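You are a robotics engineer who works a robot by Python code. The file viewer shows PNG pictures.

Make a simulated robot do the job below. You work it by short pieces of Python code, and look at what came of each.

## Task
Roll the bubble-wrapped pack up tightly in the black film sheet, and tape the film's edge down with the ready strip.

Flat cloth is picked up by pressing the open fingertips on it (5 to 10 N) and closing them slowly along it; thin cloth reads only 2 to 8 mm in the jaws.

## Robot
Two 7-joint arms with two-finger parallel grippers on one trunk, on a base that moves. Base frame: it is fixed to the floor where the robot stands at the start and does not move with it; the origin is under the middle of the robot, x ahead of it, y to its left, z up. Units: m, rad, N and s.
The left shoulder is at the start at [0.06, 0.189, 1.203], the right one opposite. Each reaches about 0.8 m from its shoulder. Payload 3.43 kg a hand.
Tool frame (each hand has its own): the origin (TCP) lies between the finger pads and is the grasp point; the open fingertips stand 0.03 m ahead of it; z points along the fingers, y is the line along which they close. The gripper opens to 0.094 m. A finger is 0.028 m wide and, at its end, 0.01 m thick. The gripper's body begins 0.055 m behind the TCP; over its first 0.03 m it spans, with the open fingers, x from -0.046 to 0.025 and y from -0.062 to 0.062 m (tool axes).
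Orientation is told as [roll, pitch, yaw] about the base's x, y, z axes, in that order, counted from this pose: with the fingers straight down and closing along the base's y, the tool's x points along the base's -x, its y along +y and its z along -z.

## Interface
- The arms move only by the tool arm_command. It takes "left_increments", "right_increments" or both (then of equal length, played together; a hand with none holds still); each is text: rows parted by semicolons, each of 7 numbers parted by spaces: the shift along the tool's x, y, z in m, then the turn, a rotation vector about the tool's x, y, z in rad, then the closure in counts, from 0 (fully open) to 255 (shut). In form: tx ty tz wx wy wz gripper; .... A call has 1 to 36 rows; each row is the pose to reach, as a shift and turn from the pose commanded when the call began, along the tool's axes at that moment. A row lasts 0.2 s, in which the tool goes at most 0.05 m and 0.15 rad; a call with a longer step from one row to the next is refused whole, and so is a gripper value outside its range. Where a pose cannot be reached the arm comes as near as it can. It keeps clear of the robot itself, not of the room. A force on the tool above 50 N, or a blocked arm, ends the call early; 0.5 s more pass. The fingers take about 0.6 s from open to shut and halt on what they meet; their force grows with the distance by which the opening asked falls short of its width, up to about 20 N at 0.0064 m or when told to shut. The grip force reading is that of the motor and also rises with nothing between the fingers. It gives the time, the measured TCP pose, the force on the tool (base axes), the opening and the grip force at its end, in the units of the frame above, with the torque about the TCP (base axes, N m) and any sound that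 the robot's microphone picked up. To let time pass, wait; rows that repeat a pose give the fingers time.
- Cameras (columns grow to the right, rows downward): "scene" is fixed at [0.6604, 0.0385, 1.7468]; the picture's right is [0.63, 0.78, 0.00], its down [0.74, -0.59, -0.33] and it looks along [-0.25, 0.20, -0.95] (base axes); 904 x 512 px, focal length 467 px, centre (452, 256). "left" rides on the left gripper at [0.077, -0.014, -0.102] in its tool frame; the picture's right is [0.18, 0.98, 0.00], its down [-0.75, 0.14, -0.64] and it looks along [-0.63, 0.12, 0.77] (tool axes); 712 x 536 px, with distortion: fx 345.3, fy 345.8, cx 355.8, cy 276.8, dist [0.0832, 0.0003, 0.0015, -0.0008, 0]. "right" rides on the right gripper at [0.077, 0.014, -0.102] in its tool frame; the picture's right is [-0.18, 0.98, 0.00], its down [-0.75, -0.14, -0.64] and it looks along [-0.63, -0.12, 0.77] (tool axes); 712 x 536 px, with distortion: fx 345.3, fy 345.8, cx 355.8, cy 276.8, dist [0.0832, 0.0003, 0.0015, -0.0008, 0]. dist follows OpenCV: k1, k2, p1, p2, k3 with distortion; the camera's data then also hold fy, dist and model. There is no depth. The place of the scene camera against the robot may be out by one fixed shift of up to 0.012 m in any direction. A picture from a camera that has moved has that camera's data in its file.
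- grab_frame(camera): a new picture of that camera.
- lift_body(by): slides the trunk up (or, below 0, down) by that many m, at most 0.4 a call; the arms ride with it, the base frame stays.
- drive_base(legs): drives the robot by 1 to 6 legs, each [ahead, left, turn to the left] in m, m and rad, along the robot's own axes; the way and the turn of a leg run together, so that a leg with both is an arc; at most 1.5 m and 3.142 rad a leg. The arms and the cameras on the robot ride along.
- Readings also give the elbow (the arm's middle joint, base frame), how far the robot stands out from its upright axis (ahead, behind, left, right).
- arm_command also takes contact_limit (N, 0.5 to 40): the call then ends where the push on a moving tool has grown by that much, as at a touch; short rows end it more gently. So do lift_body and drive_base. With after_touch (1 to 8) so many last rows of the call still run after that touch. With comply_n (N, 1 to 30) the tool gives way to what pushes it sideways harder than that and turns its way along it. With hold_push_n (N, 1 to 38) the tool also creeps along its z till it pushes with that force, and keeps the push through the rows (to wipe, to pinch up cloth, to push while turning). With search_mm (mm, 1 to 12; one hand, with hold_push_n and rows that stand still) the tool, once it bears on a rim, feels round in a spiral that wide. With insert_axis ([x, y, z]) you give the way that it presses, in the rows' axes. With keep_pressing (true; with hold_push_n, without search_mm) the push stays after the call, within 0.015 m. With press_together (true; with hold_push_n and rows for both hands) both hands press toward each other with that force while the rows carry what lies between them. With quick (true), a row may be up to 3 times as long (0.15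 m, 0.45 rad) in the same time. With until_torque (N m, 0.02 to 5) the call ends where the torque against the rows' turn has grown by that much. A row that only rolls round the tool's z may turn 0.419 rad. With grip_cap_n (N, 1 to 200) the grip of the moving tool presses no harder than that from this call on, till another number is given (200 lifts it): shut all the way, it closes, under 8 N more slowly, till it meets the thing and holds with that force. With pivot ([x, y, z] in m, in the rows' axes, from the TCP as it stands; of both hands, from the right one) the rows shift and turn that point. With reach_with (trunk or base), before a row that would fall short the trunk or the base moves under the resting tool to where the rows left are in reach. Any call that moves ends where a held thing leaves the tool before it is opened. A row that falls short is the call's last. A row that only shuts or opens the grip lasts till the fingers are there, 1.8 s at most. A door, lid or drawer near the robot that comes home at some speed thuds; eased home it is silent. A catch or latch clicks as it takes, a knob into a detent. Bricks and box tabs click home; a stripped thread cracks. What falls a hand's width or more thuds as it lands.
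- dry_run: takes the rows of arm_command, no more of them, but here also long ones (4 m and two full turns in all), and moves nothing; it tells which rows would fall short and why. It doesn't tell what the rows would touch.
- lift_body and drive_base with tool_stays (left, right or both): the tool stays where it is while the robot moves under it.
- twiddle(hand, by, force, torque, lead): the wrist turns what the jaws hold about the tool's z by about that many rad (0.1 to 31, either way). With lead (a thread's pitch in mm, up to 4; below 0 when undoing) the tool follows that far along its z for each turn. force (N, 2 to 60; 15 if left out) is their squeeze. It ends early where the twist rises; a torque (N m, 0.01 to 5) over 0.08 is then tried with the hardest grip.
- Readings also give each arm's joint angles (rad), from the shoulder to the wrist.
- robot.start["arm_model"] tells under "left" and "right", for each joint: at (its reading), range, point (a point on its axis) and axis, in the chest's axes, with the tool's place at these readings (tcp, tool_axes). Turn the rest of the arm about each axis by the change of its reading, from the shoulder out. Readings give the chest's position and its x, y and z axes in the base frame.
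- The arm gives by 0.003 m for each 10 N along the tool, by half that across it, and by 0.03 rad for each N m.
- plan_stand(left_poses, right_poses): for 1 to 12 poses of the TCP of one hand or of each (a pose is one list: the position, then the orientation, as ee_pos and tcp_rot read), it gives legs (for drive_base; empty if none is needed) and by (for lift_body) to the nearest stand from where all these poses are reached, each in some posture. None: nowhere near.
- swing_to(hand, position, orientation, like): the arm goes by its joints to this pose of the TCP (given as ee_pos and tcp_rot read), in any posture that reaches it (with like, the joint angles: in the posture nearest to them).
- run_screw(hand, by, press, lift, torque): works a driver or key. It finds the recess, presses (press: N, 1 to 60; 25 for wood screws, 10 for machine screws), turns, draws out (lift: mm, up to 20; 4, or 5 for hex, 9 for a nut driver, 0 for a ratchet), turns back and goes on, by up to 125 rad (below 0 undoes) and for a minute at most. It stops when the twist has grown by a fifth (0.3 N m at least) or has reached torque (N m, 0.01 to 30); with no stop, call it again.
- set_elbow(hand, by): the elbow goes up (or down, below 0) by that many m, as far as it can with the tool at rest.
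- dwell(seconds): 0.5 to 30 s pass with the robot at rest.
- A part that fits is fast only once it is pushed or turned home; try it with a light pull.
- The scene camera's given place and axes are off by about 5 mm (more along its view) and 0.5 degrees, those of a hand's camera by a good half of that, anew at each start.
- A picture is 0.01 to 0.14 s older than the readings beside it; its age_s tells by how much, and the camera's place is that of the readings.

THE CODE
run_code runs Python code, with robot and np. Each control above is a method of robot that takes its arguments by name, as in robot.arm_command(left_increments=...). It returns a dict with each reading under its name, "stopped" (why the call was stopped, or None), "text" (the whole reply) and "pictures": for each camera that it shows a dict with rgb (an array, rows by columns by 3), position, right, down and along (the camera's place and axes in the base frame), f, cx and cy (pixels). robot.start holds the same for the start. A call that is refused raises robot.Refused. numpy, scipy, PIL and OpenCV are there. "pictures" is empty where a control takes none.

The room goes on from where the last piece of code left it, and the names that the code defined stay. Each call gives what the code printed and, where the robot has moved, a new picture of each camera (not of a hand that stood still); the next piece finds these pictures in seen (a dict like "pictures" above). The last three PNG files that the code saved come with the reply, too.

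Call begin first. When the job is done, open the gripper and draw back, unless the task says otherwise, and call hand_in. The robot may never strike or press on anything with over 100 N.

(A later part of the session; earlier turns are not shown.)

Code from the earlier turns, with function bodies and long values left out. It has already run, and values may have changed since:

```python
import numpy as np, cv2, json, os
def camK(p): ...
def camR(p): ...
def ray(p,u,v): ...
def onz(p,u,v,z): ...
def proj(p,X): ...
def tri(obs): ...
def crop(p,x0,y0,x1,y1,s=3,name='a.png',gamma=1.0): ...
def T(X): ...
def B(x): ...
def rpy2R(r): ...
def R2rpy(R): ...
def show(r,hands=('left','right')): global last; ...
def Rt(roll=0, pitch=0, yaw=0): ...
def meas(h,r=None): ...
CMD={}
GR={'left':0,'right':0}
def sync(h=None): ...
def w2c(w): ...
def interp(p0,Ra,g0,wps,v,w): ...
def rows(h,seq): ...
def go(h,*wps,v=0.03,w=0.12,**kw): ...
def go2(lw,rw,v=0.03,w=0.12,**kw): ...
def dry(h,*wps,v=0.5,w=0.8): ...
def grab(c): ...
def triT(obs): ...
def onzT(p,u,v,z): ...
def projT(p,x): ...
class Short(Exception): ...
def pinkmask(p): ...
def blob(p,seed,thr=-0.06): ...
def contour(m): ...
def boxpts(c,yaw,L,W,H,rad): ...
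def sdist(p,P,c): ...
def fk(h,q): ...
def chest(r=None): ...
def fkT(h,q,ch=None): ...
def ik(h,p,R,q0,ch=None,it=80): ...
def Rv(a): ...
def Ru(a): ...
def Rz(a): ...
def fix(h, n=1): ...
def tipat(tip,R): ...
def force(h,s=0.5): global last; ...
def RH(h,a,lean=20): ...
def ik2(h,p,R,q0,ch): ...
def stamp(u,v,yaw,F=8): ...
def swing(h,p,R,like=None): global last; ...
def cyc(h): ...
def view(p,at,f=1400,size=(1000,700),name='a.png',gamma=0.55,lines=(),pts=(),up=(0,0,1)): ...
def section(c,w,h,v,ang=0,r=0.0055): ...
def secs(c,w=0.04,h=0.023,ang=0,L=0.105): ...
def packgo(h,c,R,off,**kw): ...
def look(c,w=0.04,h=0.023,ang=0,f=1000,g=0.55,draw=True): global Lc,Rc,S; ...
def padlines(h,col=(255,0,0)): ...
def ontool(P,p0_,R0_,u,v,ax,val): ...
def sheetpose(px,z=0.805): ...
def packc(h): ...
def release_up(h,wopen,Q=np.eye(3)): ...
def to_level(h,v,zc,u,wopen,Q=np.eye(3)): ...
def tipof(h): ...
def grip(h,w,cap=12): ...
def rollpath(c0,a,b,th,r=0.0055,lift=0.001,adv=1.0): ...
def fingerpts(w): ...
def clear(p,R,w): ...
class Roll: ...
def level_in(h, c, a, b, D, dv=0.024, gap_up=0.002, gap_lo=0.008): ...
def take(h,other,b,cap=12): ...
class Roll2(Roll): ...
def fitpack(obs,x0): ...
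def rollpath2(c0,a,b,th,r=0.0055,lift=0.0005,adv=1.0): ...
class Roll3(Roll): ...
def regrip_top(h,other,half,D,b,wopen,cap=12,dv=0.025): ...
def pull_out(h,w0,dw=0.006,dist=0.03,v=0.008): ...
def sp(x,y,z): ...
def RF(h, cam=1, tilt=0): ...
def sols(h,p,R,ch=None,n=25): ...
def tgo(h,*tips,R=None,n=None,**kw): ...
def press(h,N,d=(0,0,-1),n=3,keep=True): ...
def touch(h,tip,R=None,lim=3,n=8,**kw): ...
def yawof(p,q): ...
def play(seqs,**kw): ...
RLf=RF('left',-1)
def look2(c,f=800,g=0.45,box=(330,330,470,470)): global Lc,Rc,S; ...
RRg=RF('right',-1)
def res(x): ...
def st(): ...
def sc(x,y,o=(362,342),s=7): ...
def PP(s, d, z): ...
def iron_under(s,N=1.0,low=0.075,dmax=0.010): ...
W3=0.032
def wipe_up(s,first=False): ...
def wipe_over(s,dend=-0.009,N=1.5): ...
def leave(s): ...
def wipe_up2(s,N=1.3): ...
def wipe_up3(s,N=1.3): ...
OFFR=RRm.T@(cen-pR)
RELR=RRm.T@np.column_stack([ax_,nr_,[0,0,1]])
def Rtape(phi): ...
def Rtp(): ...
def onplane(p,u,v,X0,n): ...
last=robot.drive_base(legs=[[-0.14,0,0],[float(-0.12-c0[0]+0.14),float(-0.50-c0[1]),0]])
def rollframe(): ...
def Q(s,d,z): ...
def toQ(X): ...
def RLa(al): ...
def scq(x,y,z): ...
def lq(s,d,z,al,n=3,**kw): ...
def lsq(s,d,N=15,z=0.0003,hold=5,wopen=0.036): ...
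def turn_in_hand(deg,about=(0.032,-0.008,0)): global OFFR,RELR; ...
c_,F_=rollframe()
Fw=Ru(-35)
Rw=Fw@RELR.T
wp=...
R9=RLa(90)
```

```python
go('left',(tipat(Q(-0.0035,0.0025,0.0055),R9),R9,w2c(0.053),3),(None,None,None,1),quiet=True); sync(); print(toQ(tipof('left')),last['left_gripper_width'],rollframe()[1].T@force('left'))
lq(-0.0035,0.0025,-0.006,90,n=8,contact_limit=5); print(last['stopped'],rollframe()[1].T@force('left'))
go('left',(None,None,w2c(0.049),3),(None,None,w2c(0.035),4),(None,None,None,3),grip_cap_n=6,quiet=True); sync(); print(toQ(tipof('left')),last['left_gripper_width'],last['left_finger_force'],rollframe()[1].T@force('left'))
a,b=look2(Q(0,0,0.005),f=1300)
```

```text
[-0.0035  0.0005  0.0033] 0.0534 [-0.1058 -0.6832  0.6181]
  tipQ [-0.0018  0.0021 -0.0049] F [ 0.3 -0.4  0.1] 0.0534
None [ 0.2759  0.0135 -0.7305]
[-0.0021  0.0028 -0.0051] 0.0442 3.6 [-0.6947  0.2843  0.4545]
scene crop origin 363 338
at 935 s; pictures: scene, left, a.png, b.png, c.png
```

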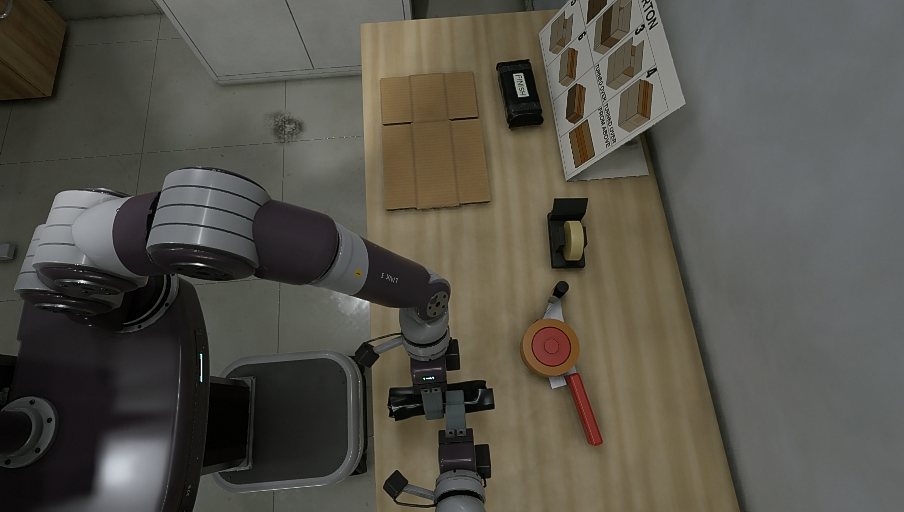

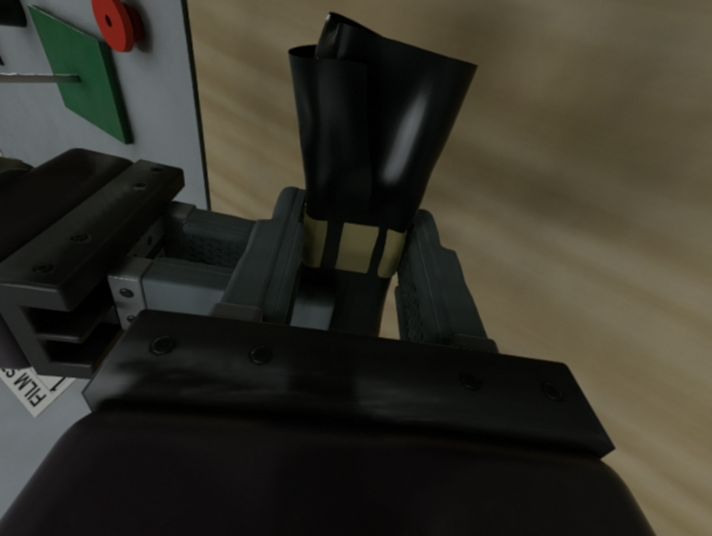

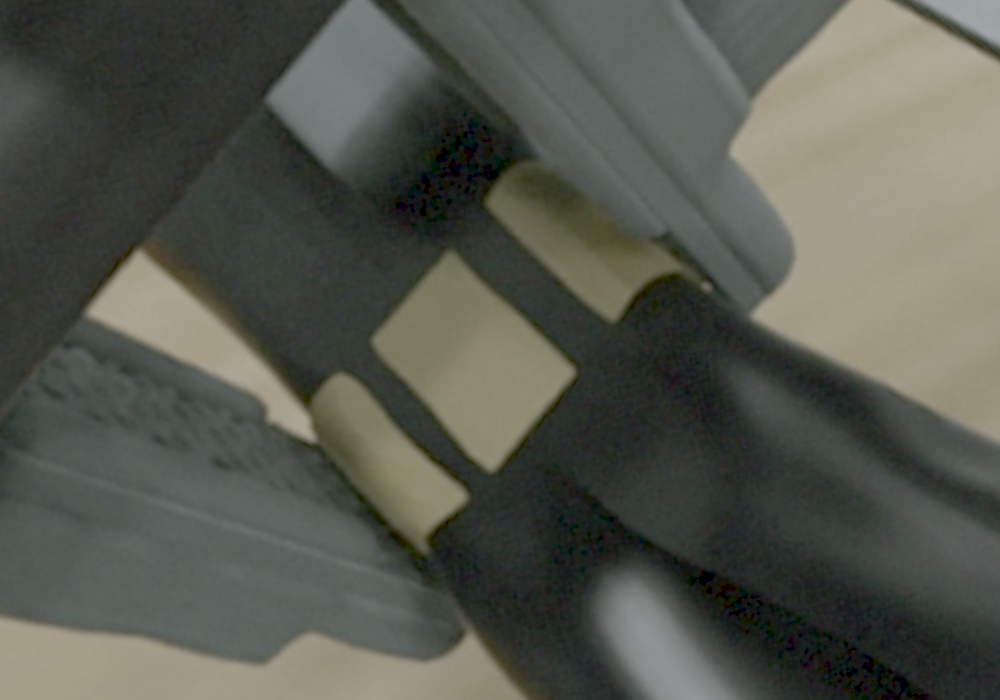

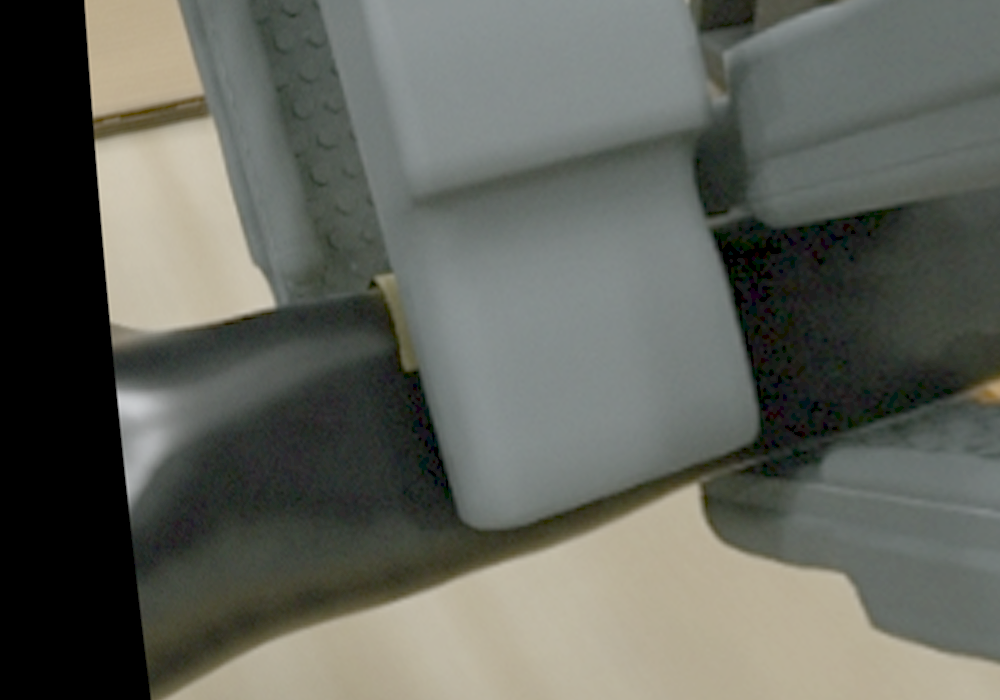

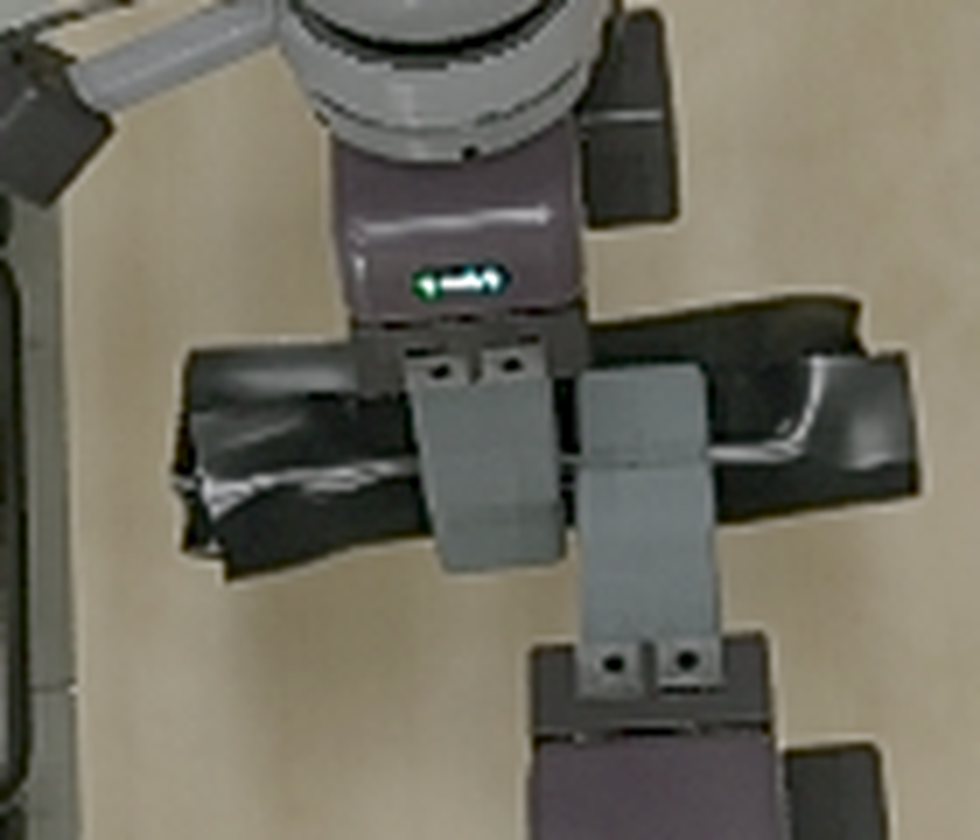

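```python
go('left',(None,None,w2c(0.030),2),(None,None,None,10),grip_cap_n=15,quiet=True); sync(); print(toQ(tipof('left')),last['left_gripper_width'],last['left_finger_force'],rollframe()[1].T@force('left'))
go('left',(None,None,w2c(0.054),3),(None,None,None,1),grip_cap_n=200,quiet=True)
OFFR=OFFR+RELR@np.array([0,0.0025,0])
lq(-0.003,0.0,0.05,90,n=6)
go('left',(tipat(Q(-0.003,0.07,0.06),RLa(50)),RLa(50)),(None,None,None,2),v=0.015,w=0.1,quiet=True); sync()
a,b=look2(Q(0,0,0.005),f=1300)
```

```text
[-0.002   0.0025 -0.0049] 0.0432 13.1 [-1.5563  0.5941  0.682 ]
  tipQ [-0.0033  0.0003  0.0504] F [-0.1 -0.3  0.2] 0.0543
scene crop origin 363 336
at 943 s; pictures: scene, left, a.png, b.png, c.png
```

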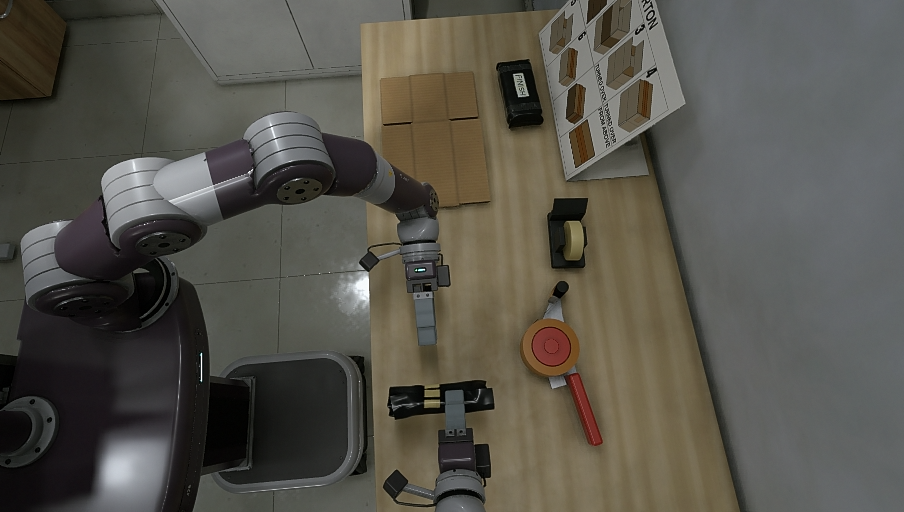

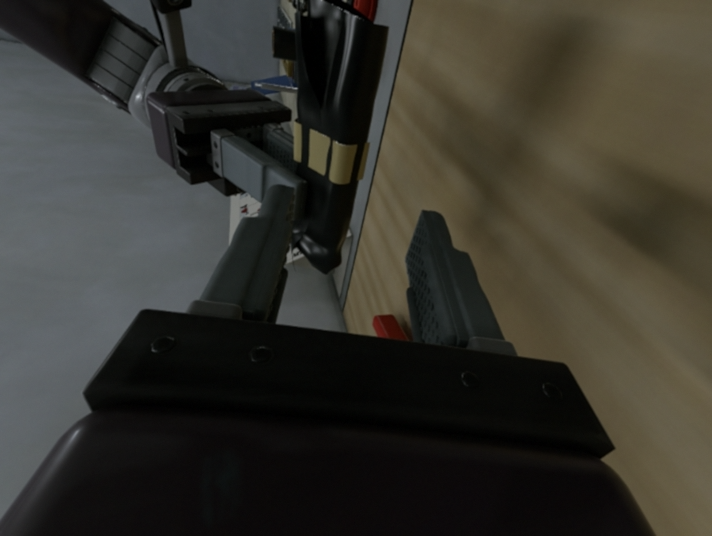

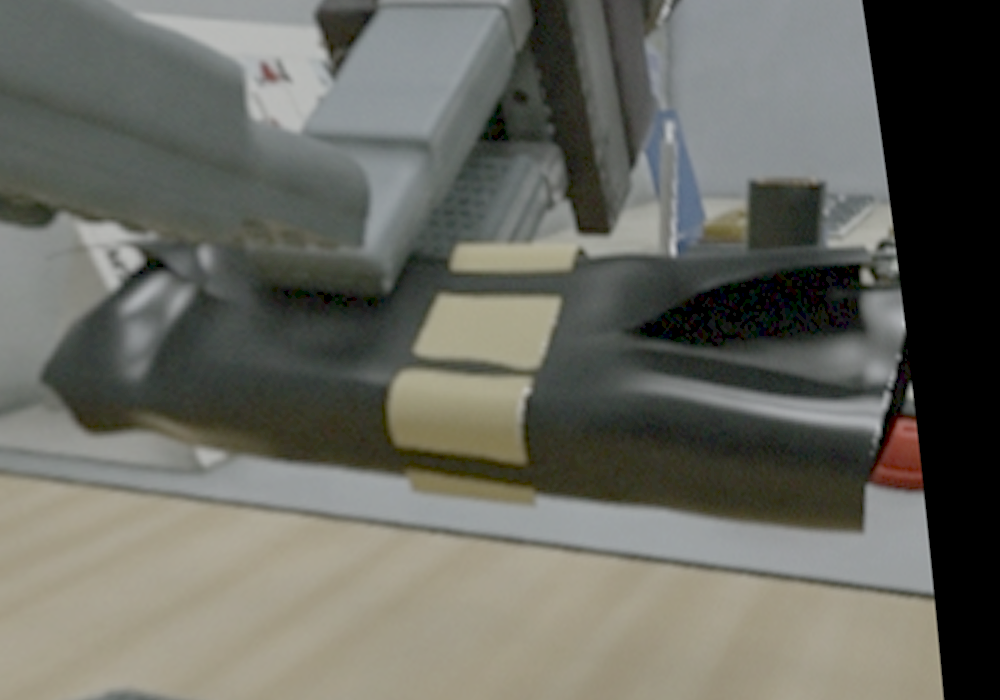

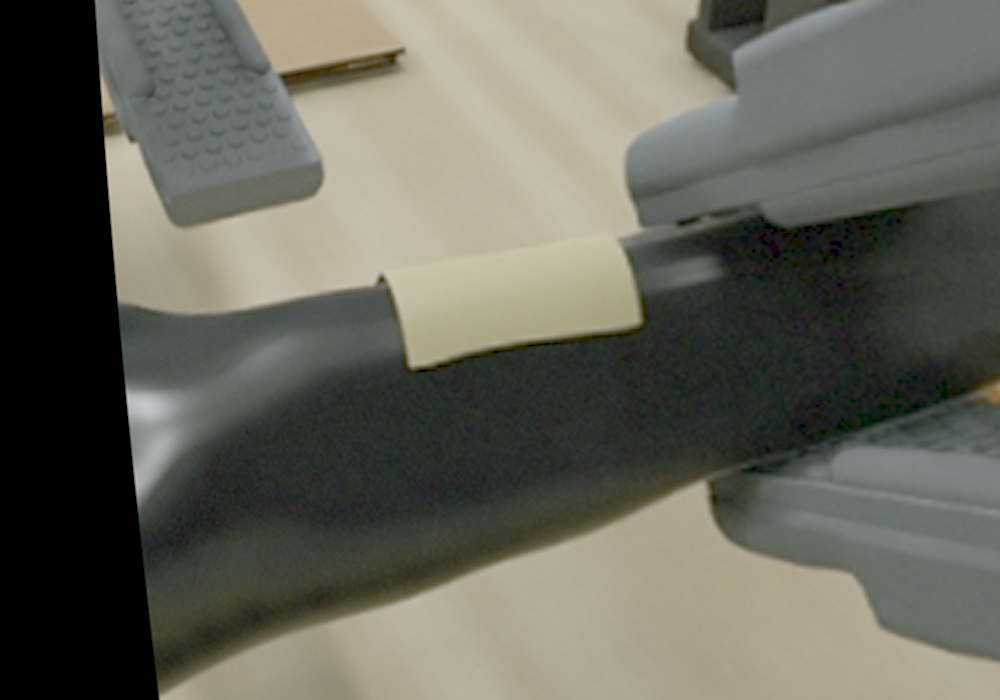

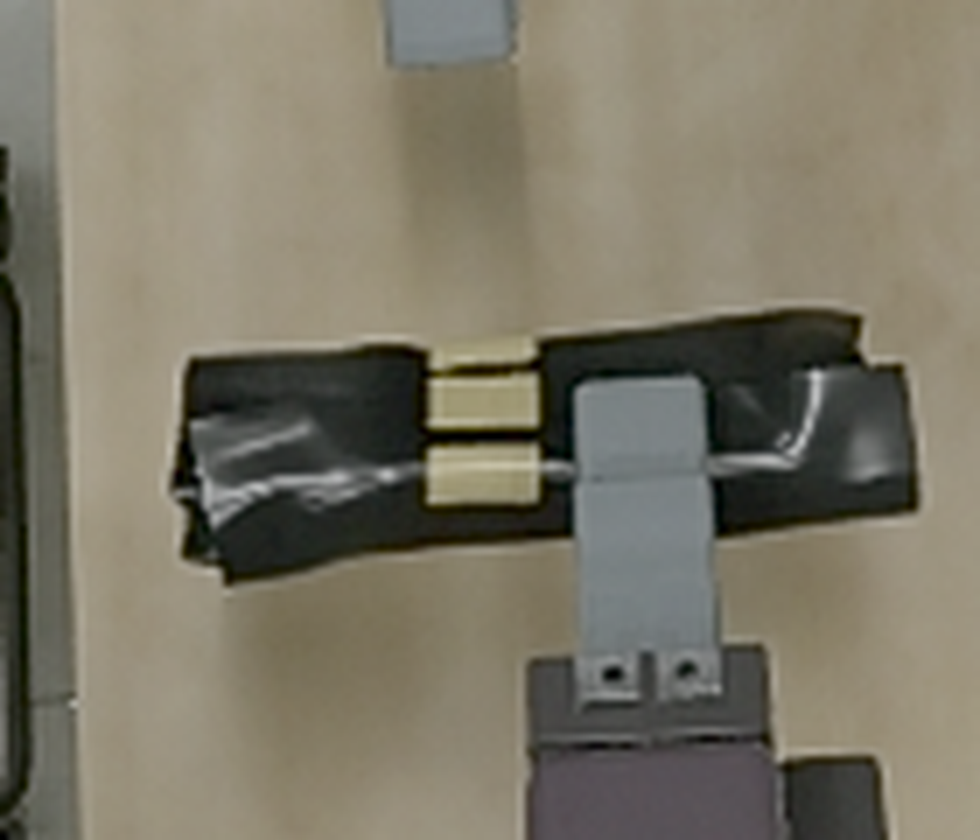

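```python
sync(); c_,F_=rollframe()
go('left',(tipat(c_+[0,0.10,0.03],RLf),RLf,w2c(0.034)),(None,None,None,1),v=0.015,w=0.1,quiet=True)
Rw=np.eye(3)@RELR.T
go('right',(c_-Rw@OFFR,Rw,None,8),(None,None,None,1),v=0.015,w=0.1,quiet=True); sync(); print(rollframe())
lq(-0.003,0.035,0.0,0,n=5); fix('left')
go('left',(None,None,w2c(0.031),3),quiet=True)
lq(-0.003,0.003,0.0005,0,n=10,contact_limit=4); print(last['stopped'])
a,b=look2(Q(0,0,0.0),f=1300)
```

```text
(array([ 0.3711, -0.4993,  0.9651]), array([[ 1.    ,  0.003 , -0.0054],
       [-0.003 ,  1.    , -0.0088],
       [ 0.0053,  0.0088,  0.9999]]))
  tipQ [-0.0041  0.0341 -0.0015] F [ 0.4 -0.4 -0.9] 0.0344
  tipQ [-0.0018  0.0032  0.0024] F [-0.1  0.1 -0.7] 0.0312
None
scene crop origin 363 339
at 952 s; pictures: scene, right, left, a.png, b.png, c.png
```

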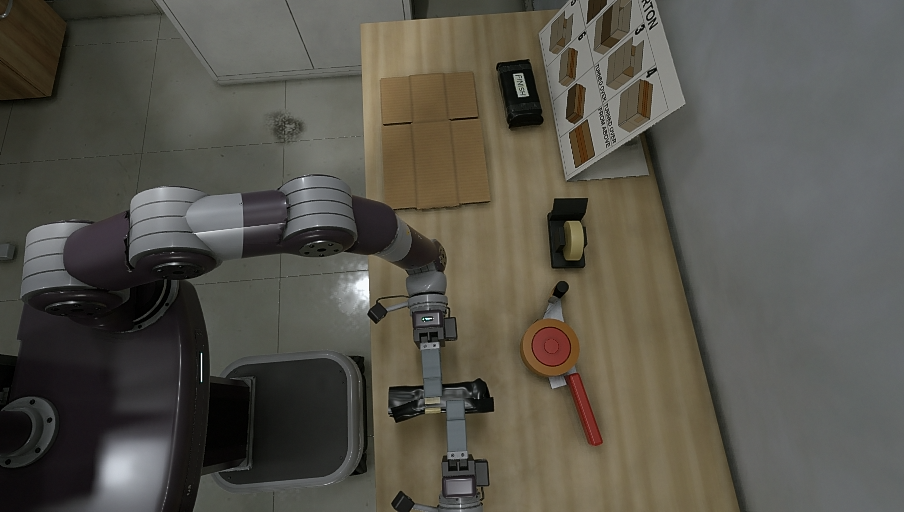

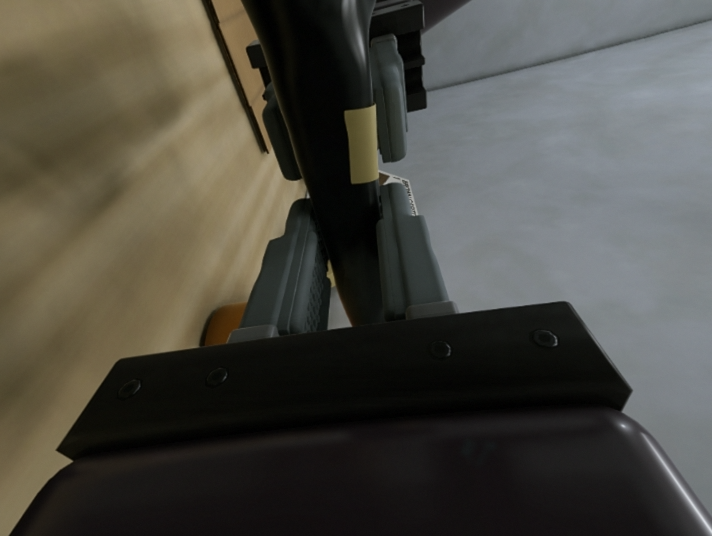

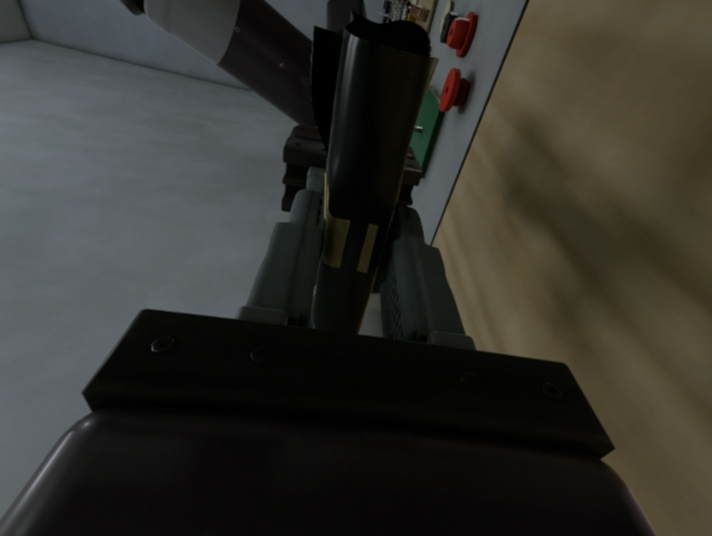

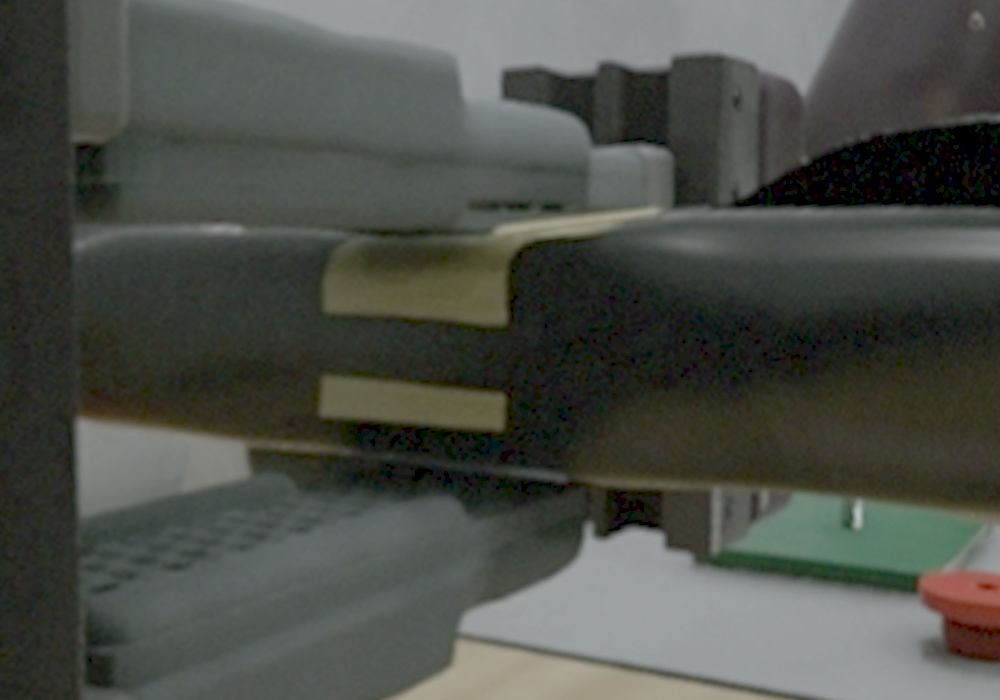

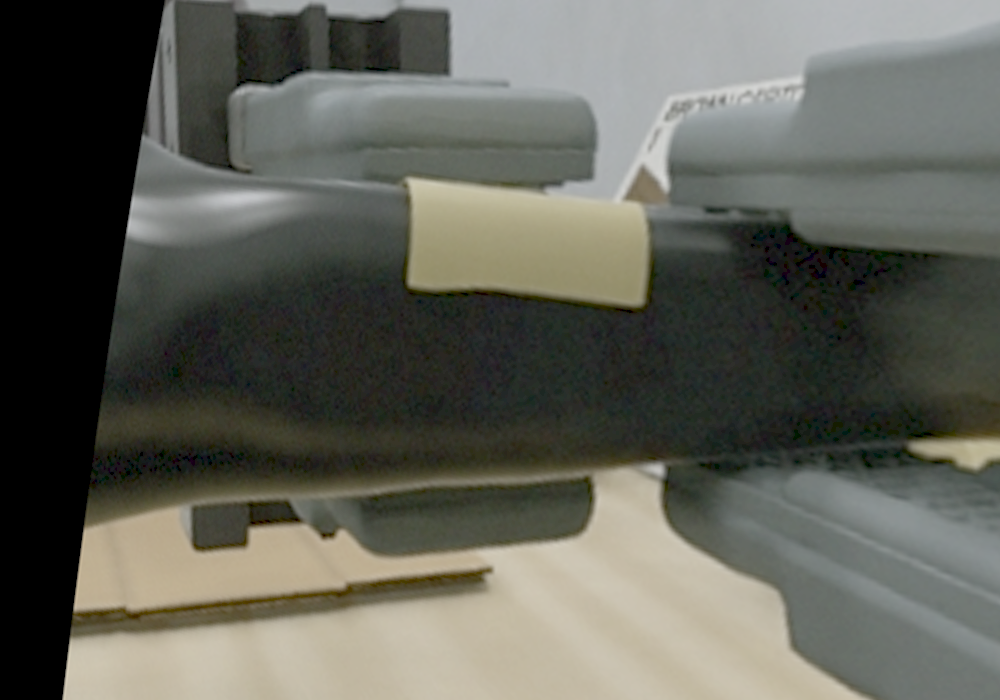

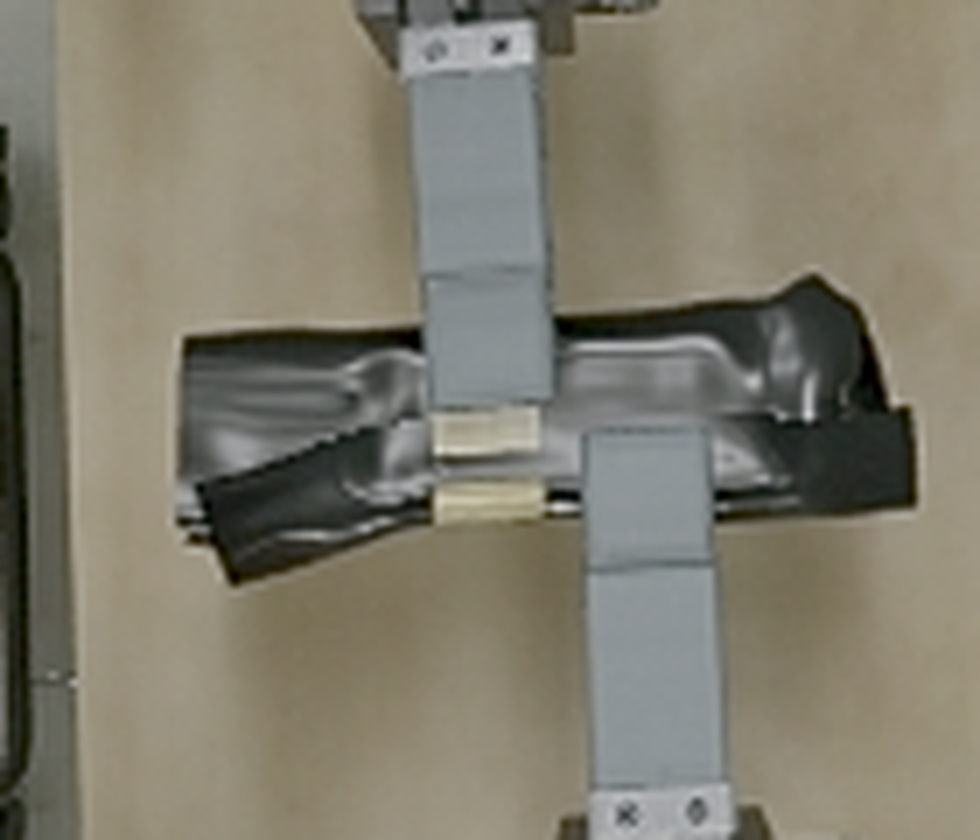

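```python
sync(); p,R=CMD['left']
go('left',(p+[0,0,-0.001],None,w2c(0.029),3),(None,None,w2c(0.016),2),(None,None,None,3),grip_cap_n=13,quiet=True); st()
# from here on the roll frame rides in the left hand
c_,F_=rollframe(); pL,RLm=meas('left'); c_=c_+F_[:,2]*toQ(tipof('left'))[2]
OFFL=RLm.T@(c_-pL); RELL=RLm.T@F_; HOLD='left'
def rollframe():
    p,R=meas(HOLD); return (p+R@OFFL,R@RELL) if HOLD=='left' else (p+R@OFFR,R@RELR)
def RRa(al=0):
    c,F=rollframe(); return F@Ru(-al)@RRg
def rq(s,d,z,al=0,n=3,g=None,**kw):
    go('right',(tipat(Q(s,d,z),RRa(al)),RRa(al),g,n),quiet=True,**kw); sync(); print('  R tipQ',toQ(tipof('right')),'F',T(last['right_wrist_force']).round(1),last['right_gripper_width'],'STOP' if last['stopped'] else '')
go('right',(None,None,w2c(0.033),3),(None,None,None,1),grip_cap_n=200,quiet=True)
rq(0.032,-0.05,0.0,n=5)
rq(-0.003,-0.045,0.0,n=4); fix('right')
rq(-0.003,-0.003,0.0,n=10,contact_limit=3)
go('right',(None,None,w2c(0.030),3),(None,None,w2c(0.015),3),(None,None,None,10),grip_cap_n=15,quiet=True); st(); print(last['right_finger_force'])
go('right',(None,None,w2c(0.033),3),(None,None,None,1),grip_cap_n=200,quiet=True)
rq(-0.003,-0.05,0.0,n=5); rq(-0.02,-0.11,0.02,n=4)
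a,b=look2(Q(0,0,0.0),f=1000)
```

```text
L [ 0.37   -0.4963  0.967 ] [0.2 0.6 1.8] 0.0264 | R [ 0.403  -0.5026  0.966 ] [-0.6 -0.7 -3.1] 0.0263
  R tipQ [ 0.0315 -0.0499  0.0003] F [ 0.4 -0.6  0.7] 0.0336 
  R tipQ [-0.0032 -0.0438  0.0005] F [0.6 0.2 0.4] 0.0336 
  R tipQ [-0.002  -0.0038  0.0006] F [-0.1 -0.1  0. ] 0.0336 
   L [ 0.3702 -0.4947  0.9661] [0.1 1.3 0.8] 0.0264 | R [ 0.3694 -0.5017  0.9662] [1.1 0.3 0.3] 0.0266
13.9
  R tipQ [-0.0049 -0.0504  0.0013] F [-0.  -0.1  0.2] 0.0335 
  R tipQ [-0.0191 -0.1106  0.0196] F [ 0.6 -0.2  0.5] 0.0335 
scene crop origin 363 338
at 968 s; pictures: scene, right, left, a.png, b.png, c.png
```

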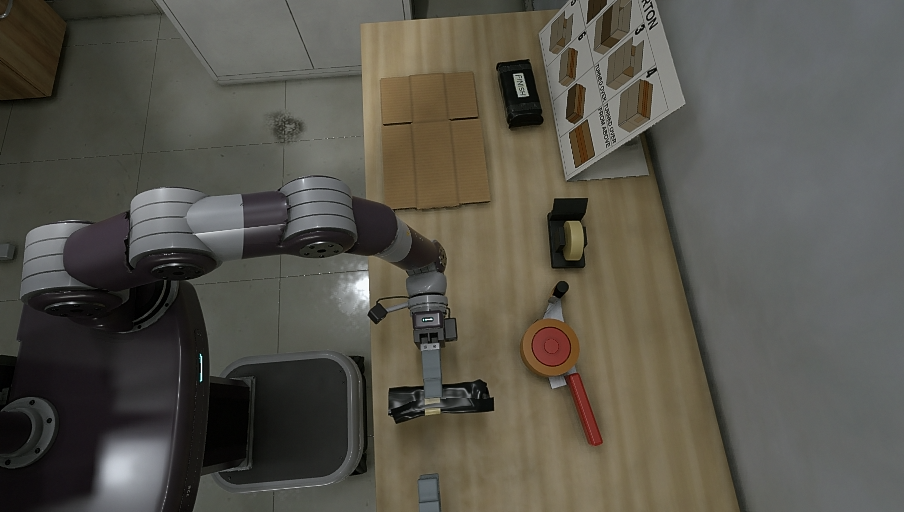

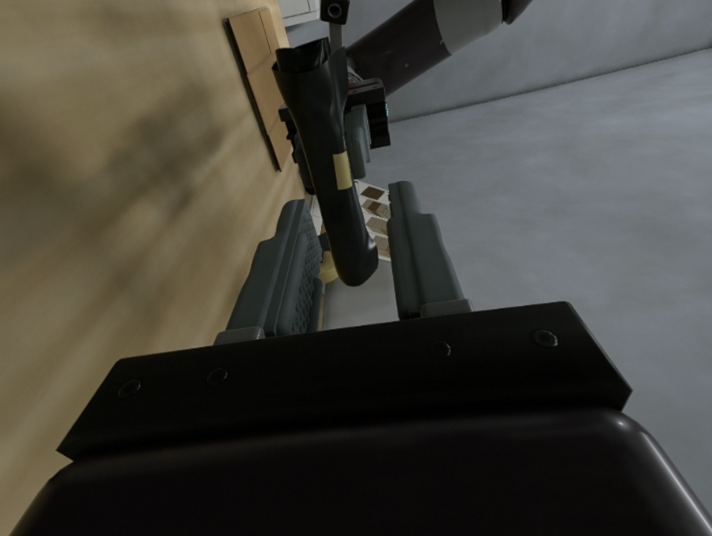

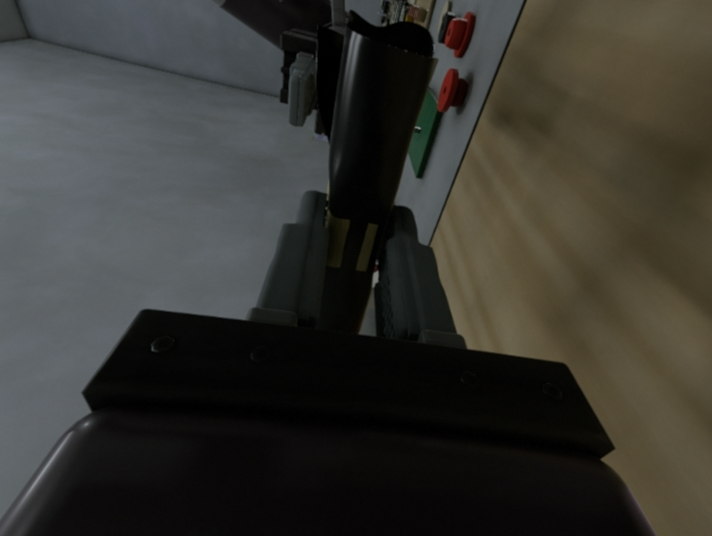

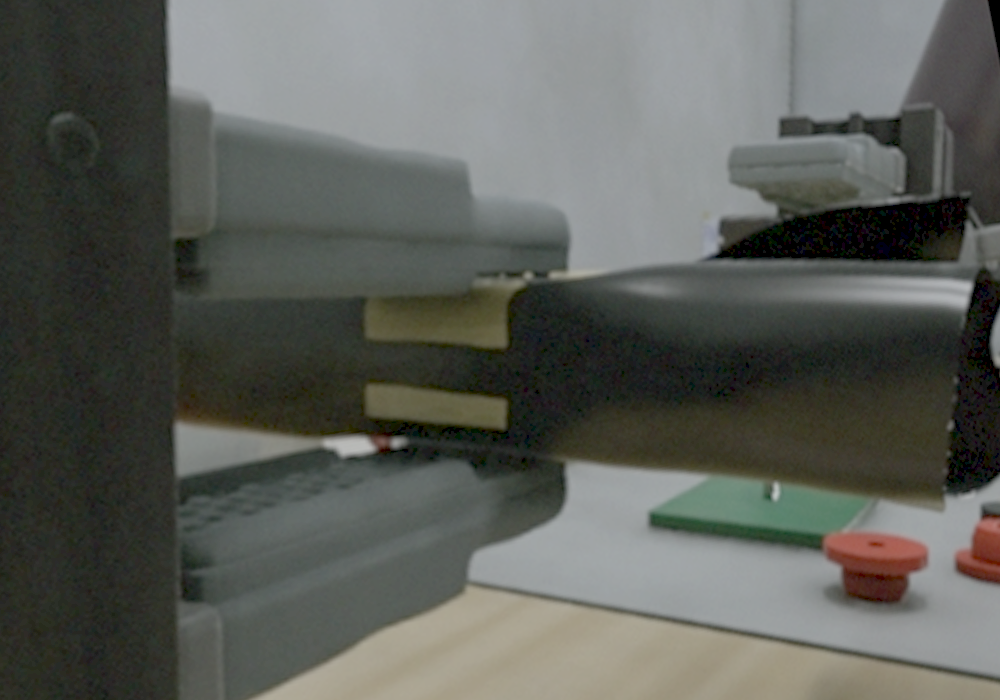

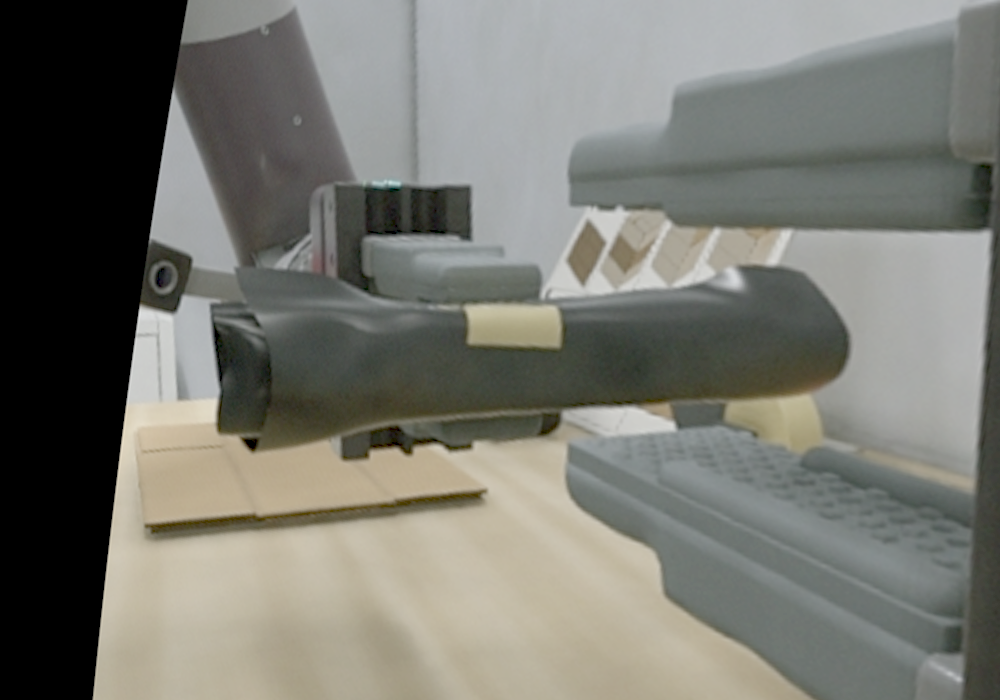

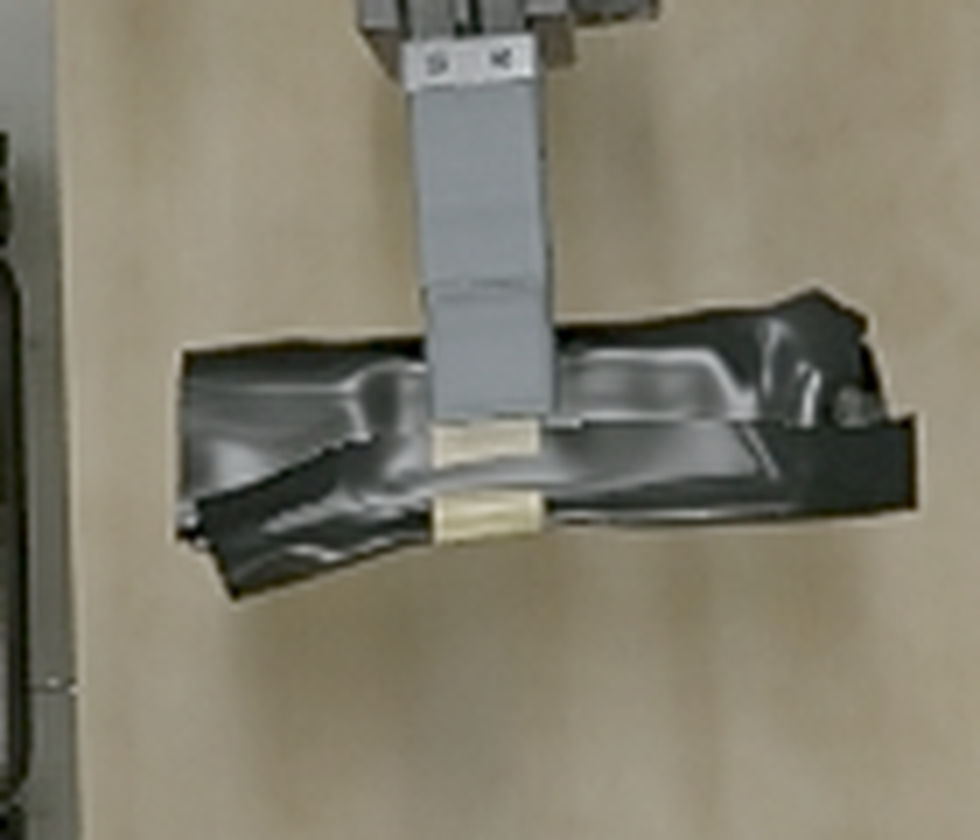

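```python
st()
```

```text
L [ 0.3702 -0.4953  0.966 ] [0.5 0.3 0.4] 0.0264 | R [ 0.3519 -0.609   0.9847] [ 0.6 -0.2  0.5] 0.0335
at 968 s; pictures: none, as the robot has not moved
```

```python
print(rollframe()); print(HOLD, W3 if 'W3' in globals() else None)
look2(Q(0,0,0),f=800)
print(last['text'][:1500])
```

```text
(array([ 0.3713, -0.4983,  0.966 ]), array([[ 1.    ,  0.002 , -0.0002],
       [-0.002 ,  1.    , -0.0078],
       [ 0.0002,  0.0078,  1.    ]]))
left 0.032
scene crop origin 363 338
time_s: 968.5
left_ee_pos: [0.5929, 0.0458, 0.9662]
left_tcp_rot: [-1.564, 0.0, 0.97]
left_wrist_force: [0.0, 0.6, 0.4]
left_moment: [0.0, 0.04, 0.01]
left_gripper_width: 0.0264
left_finger_force: 11.8
left_joint angles: [0.106, 1.255, 0.243, 1.306, -1.676, -1.6, 1.902]
left_elbow: [0.3674, 0.0519, 1.2143]
right_ee_pos: [0.7265, -0.0668, 0.9845]
right_tcp_rot: [1.579, -0.002, 0.977]
right_wrist_force: [0.5, 0.4, 0.5]
right_moment: [0.01, -0.02, 0.05]
right_gripper_width: 0.0335
right_finger_force: 0.0
right_joint angles: [0.36, 1.169, 0.37, 1.189, -1.909, -1.724, 1.957]
right_elbow: [0.7806, -0.2624, 1.2187]
right joints allow a turn about the tool's z of: [1.047, -5.236]
trunk travel left (down, up): [-0.758, 0.232]
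robot x, y, heading: [0.3373, -0.3789, 0.969]
stands out: [0.54, 0.265, 0.272, 0.385]
chest position: [0.3403, -0.3771, 1.186]
chest axes: [[0.566, 0.8244, -0.0025], [-0.8244, 0.566, 0.0005], [0.0018, 0.0017, 1.0]]
stops so far: 2, the hardest at 88 N
at 968 s; pictures: a.png, b.png, c.png
```

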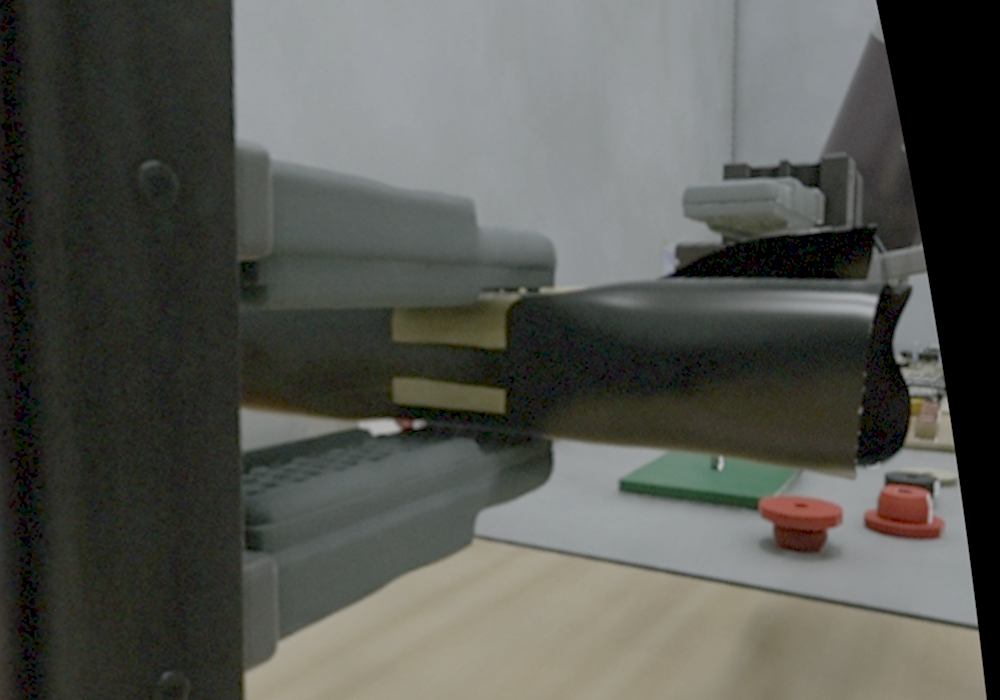

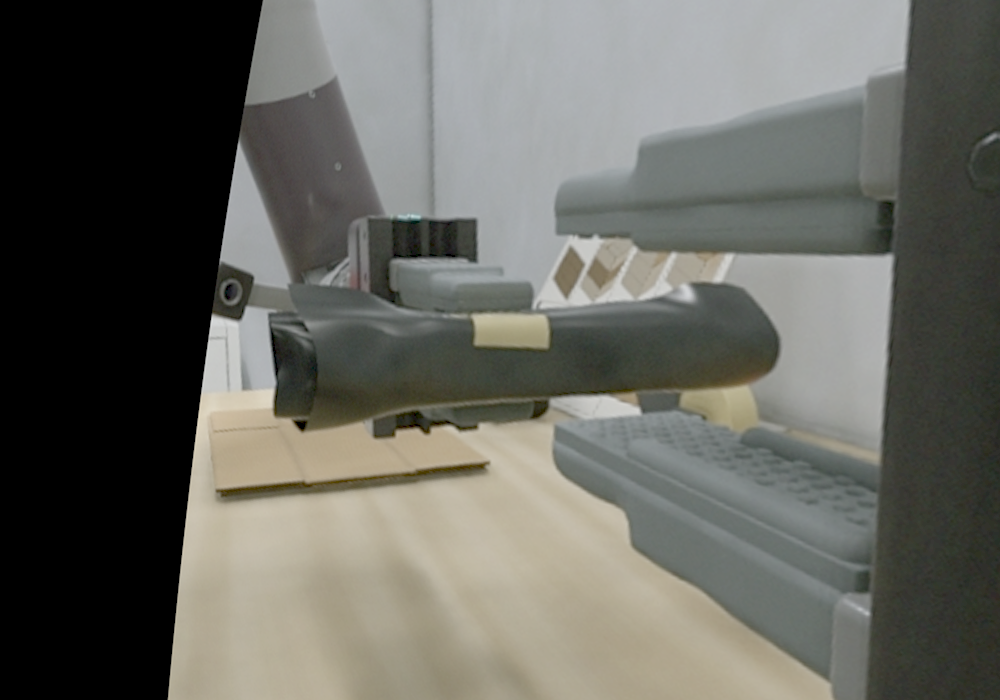

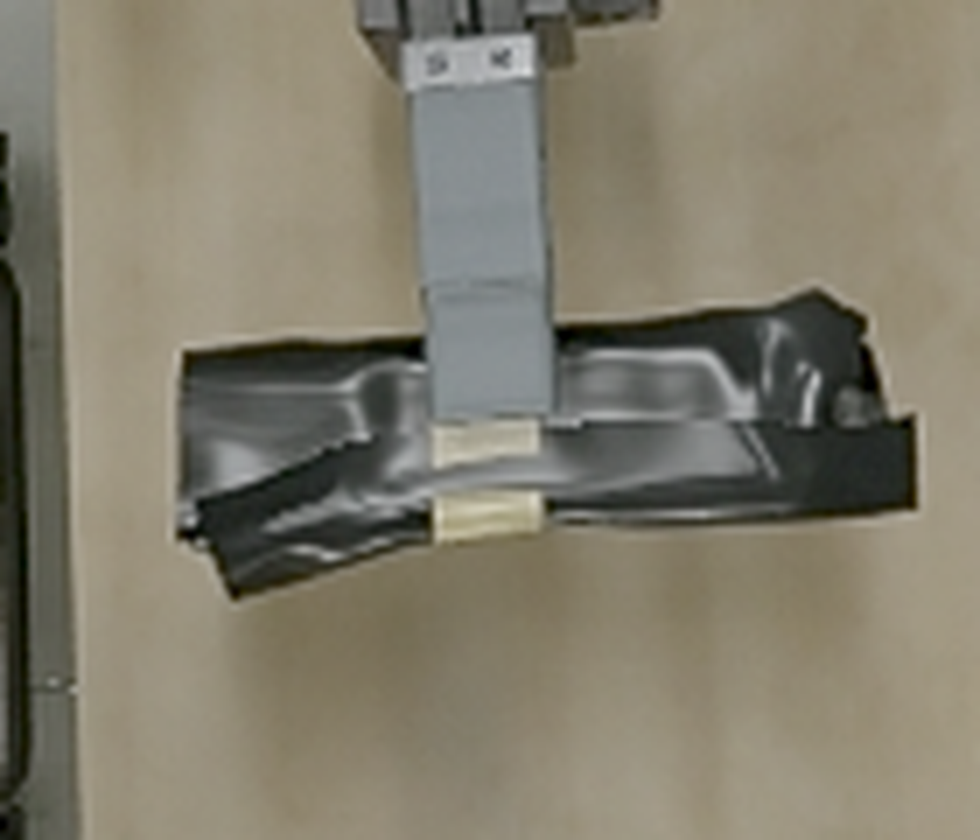

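```python
W=last['right_gripper_width']; print(W, GR)
print('left tip',toQ(tipof('left')))
s=-0.040
rq(s,-0.085,-0.056,n=6)
fix('right')
rq(s,-0.040,-0.050,n=5,contact_limit=4)
rq(s,-0.038,-0.012-W/2,n=5,contact_limit=4)
look2(Q(-0.02,0,0),f=800)
```

```text
0.0335 {'left': 211.59574468085106, 'right': 165.4787234042553}
left tip [-0.0011  0.003   0.    ]
  R tipQ [-0.0404 -0.0836 -0.0561] F [ 0.1 -0.4 -0.2] 0.0335 
  R tipQ [-0.0377 -0.0414 -0.051 ] F [0.2 0.8 0.6] 0.0335 
  R tipQ [-0.0421 -0.0369 -0.0286] F [-0.2  0.3  0. ] 0.0335 
scene crop origin 351 339
at 974 s; pictures: scene, right, a.png, b.png, c.png
```

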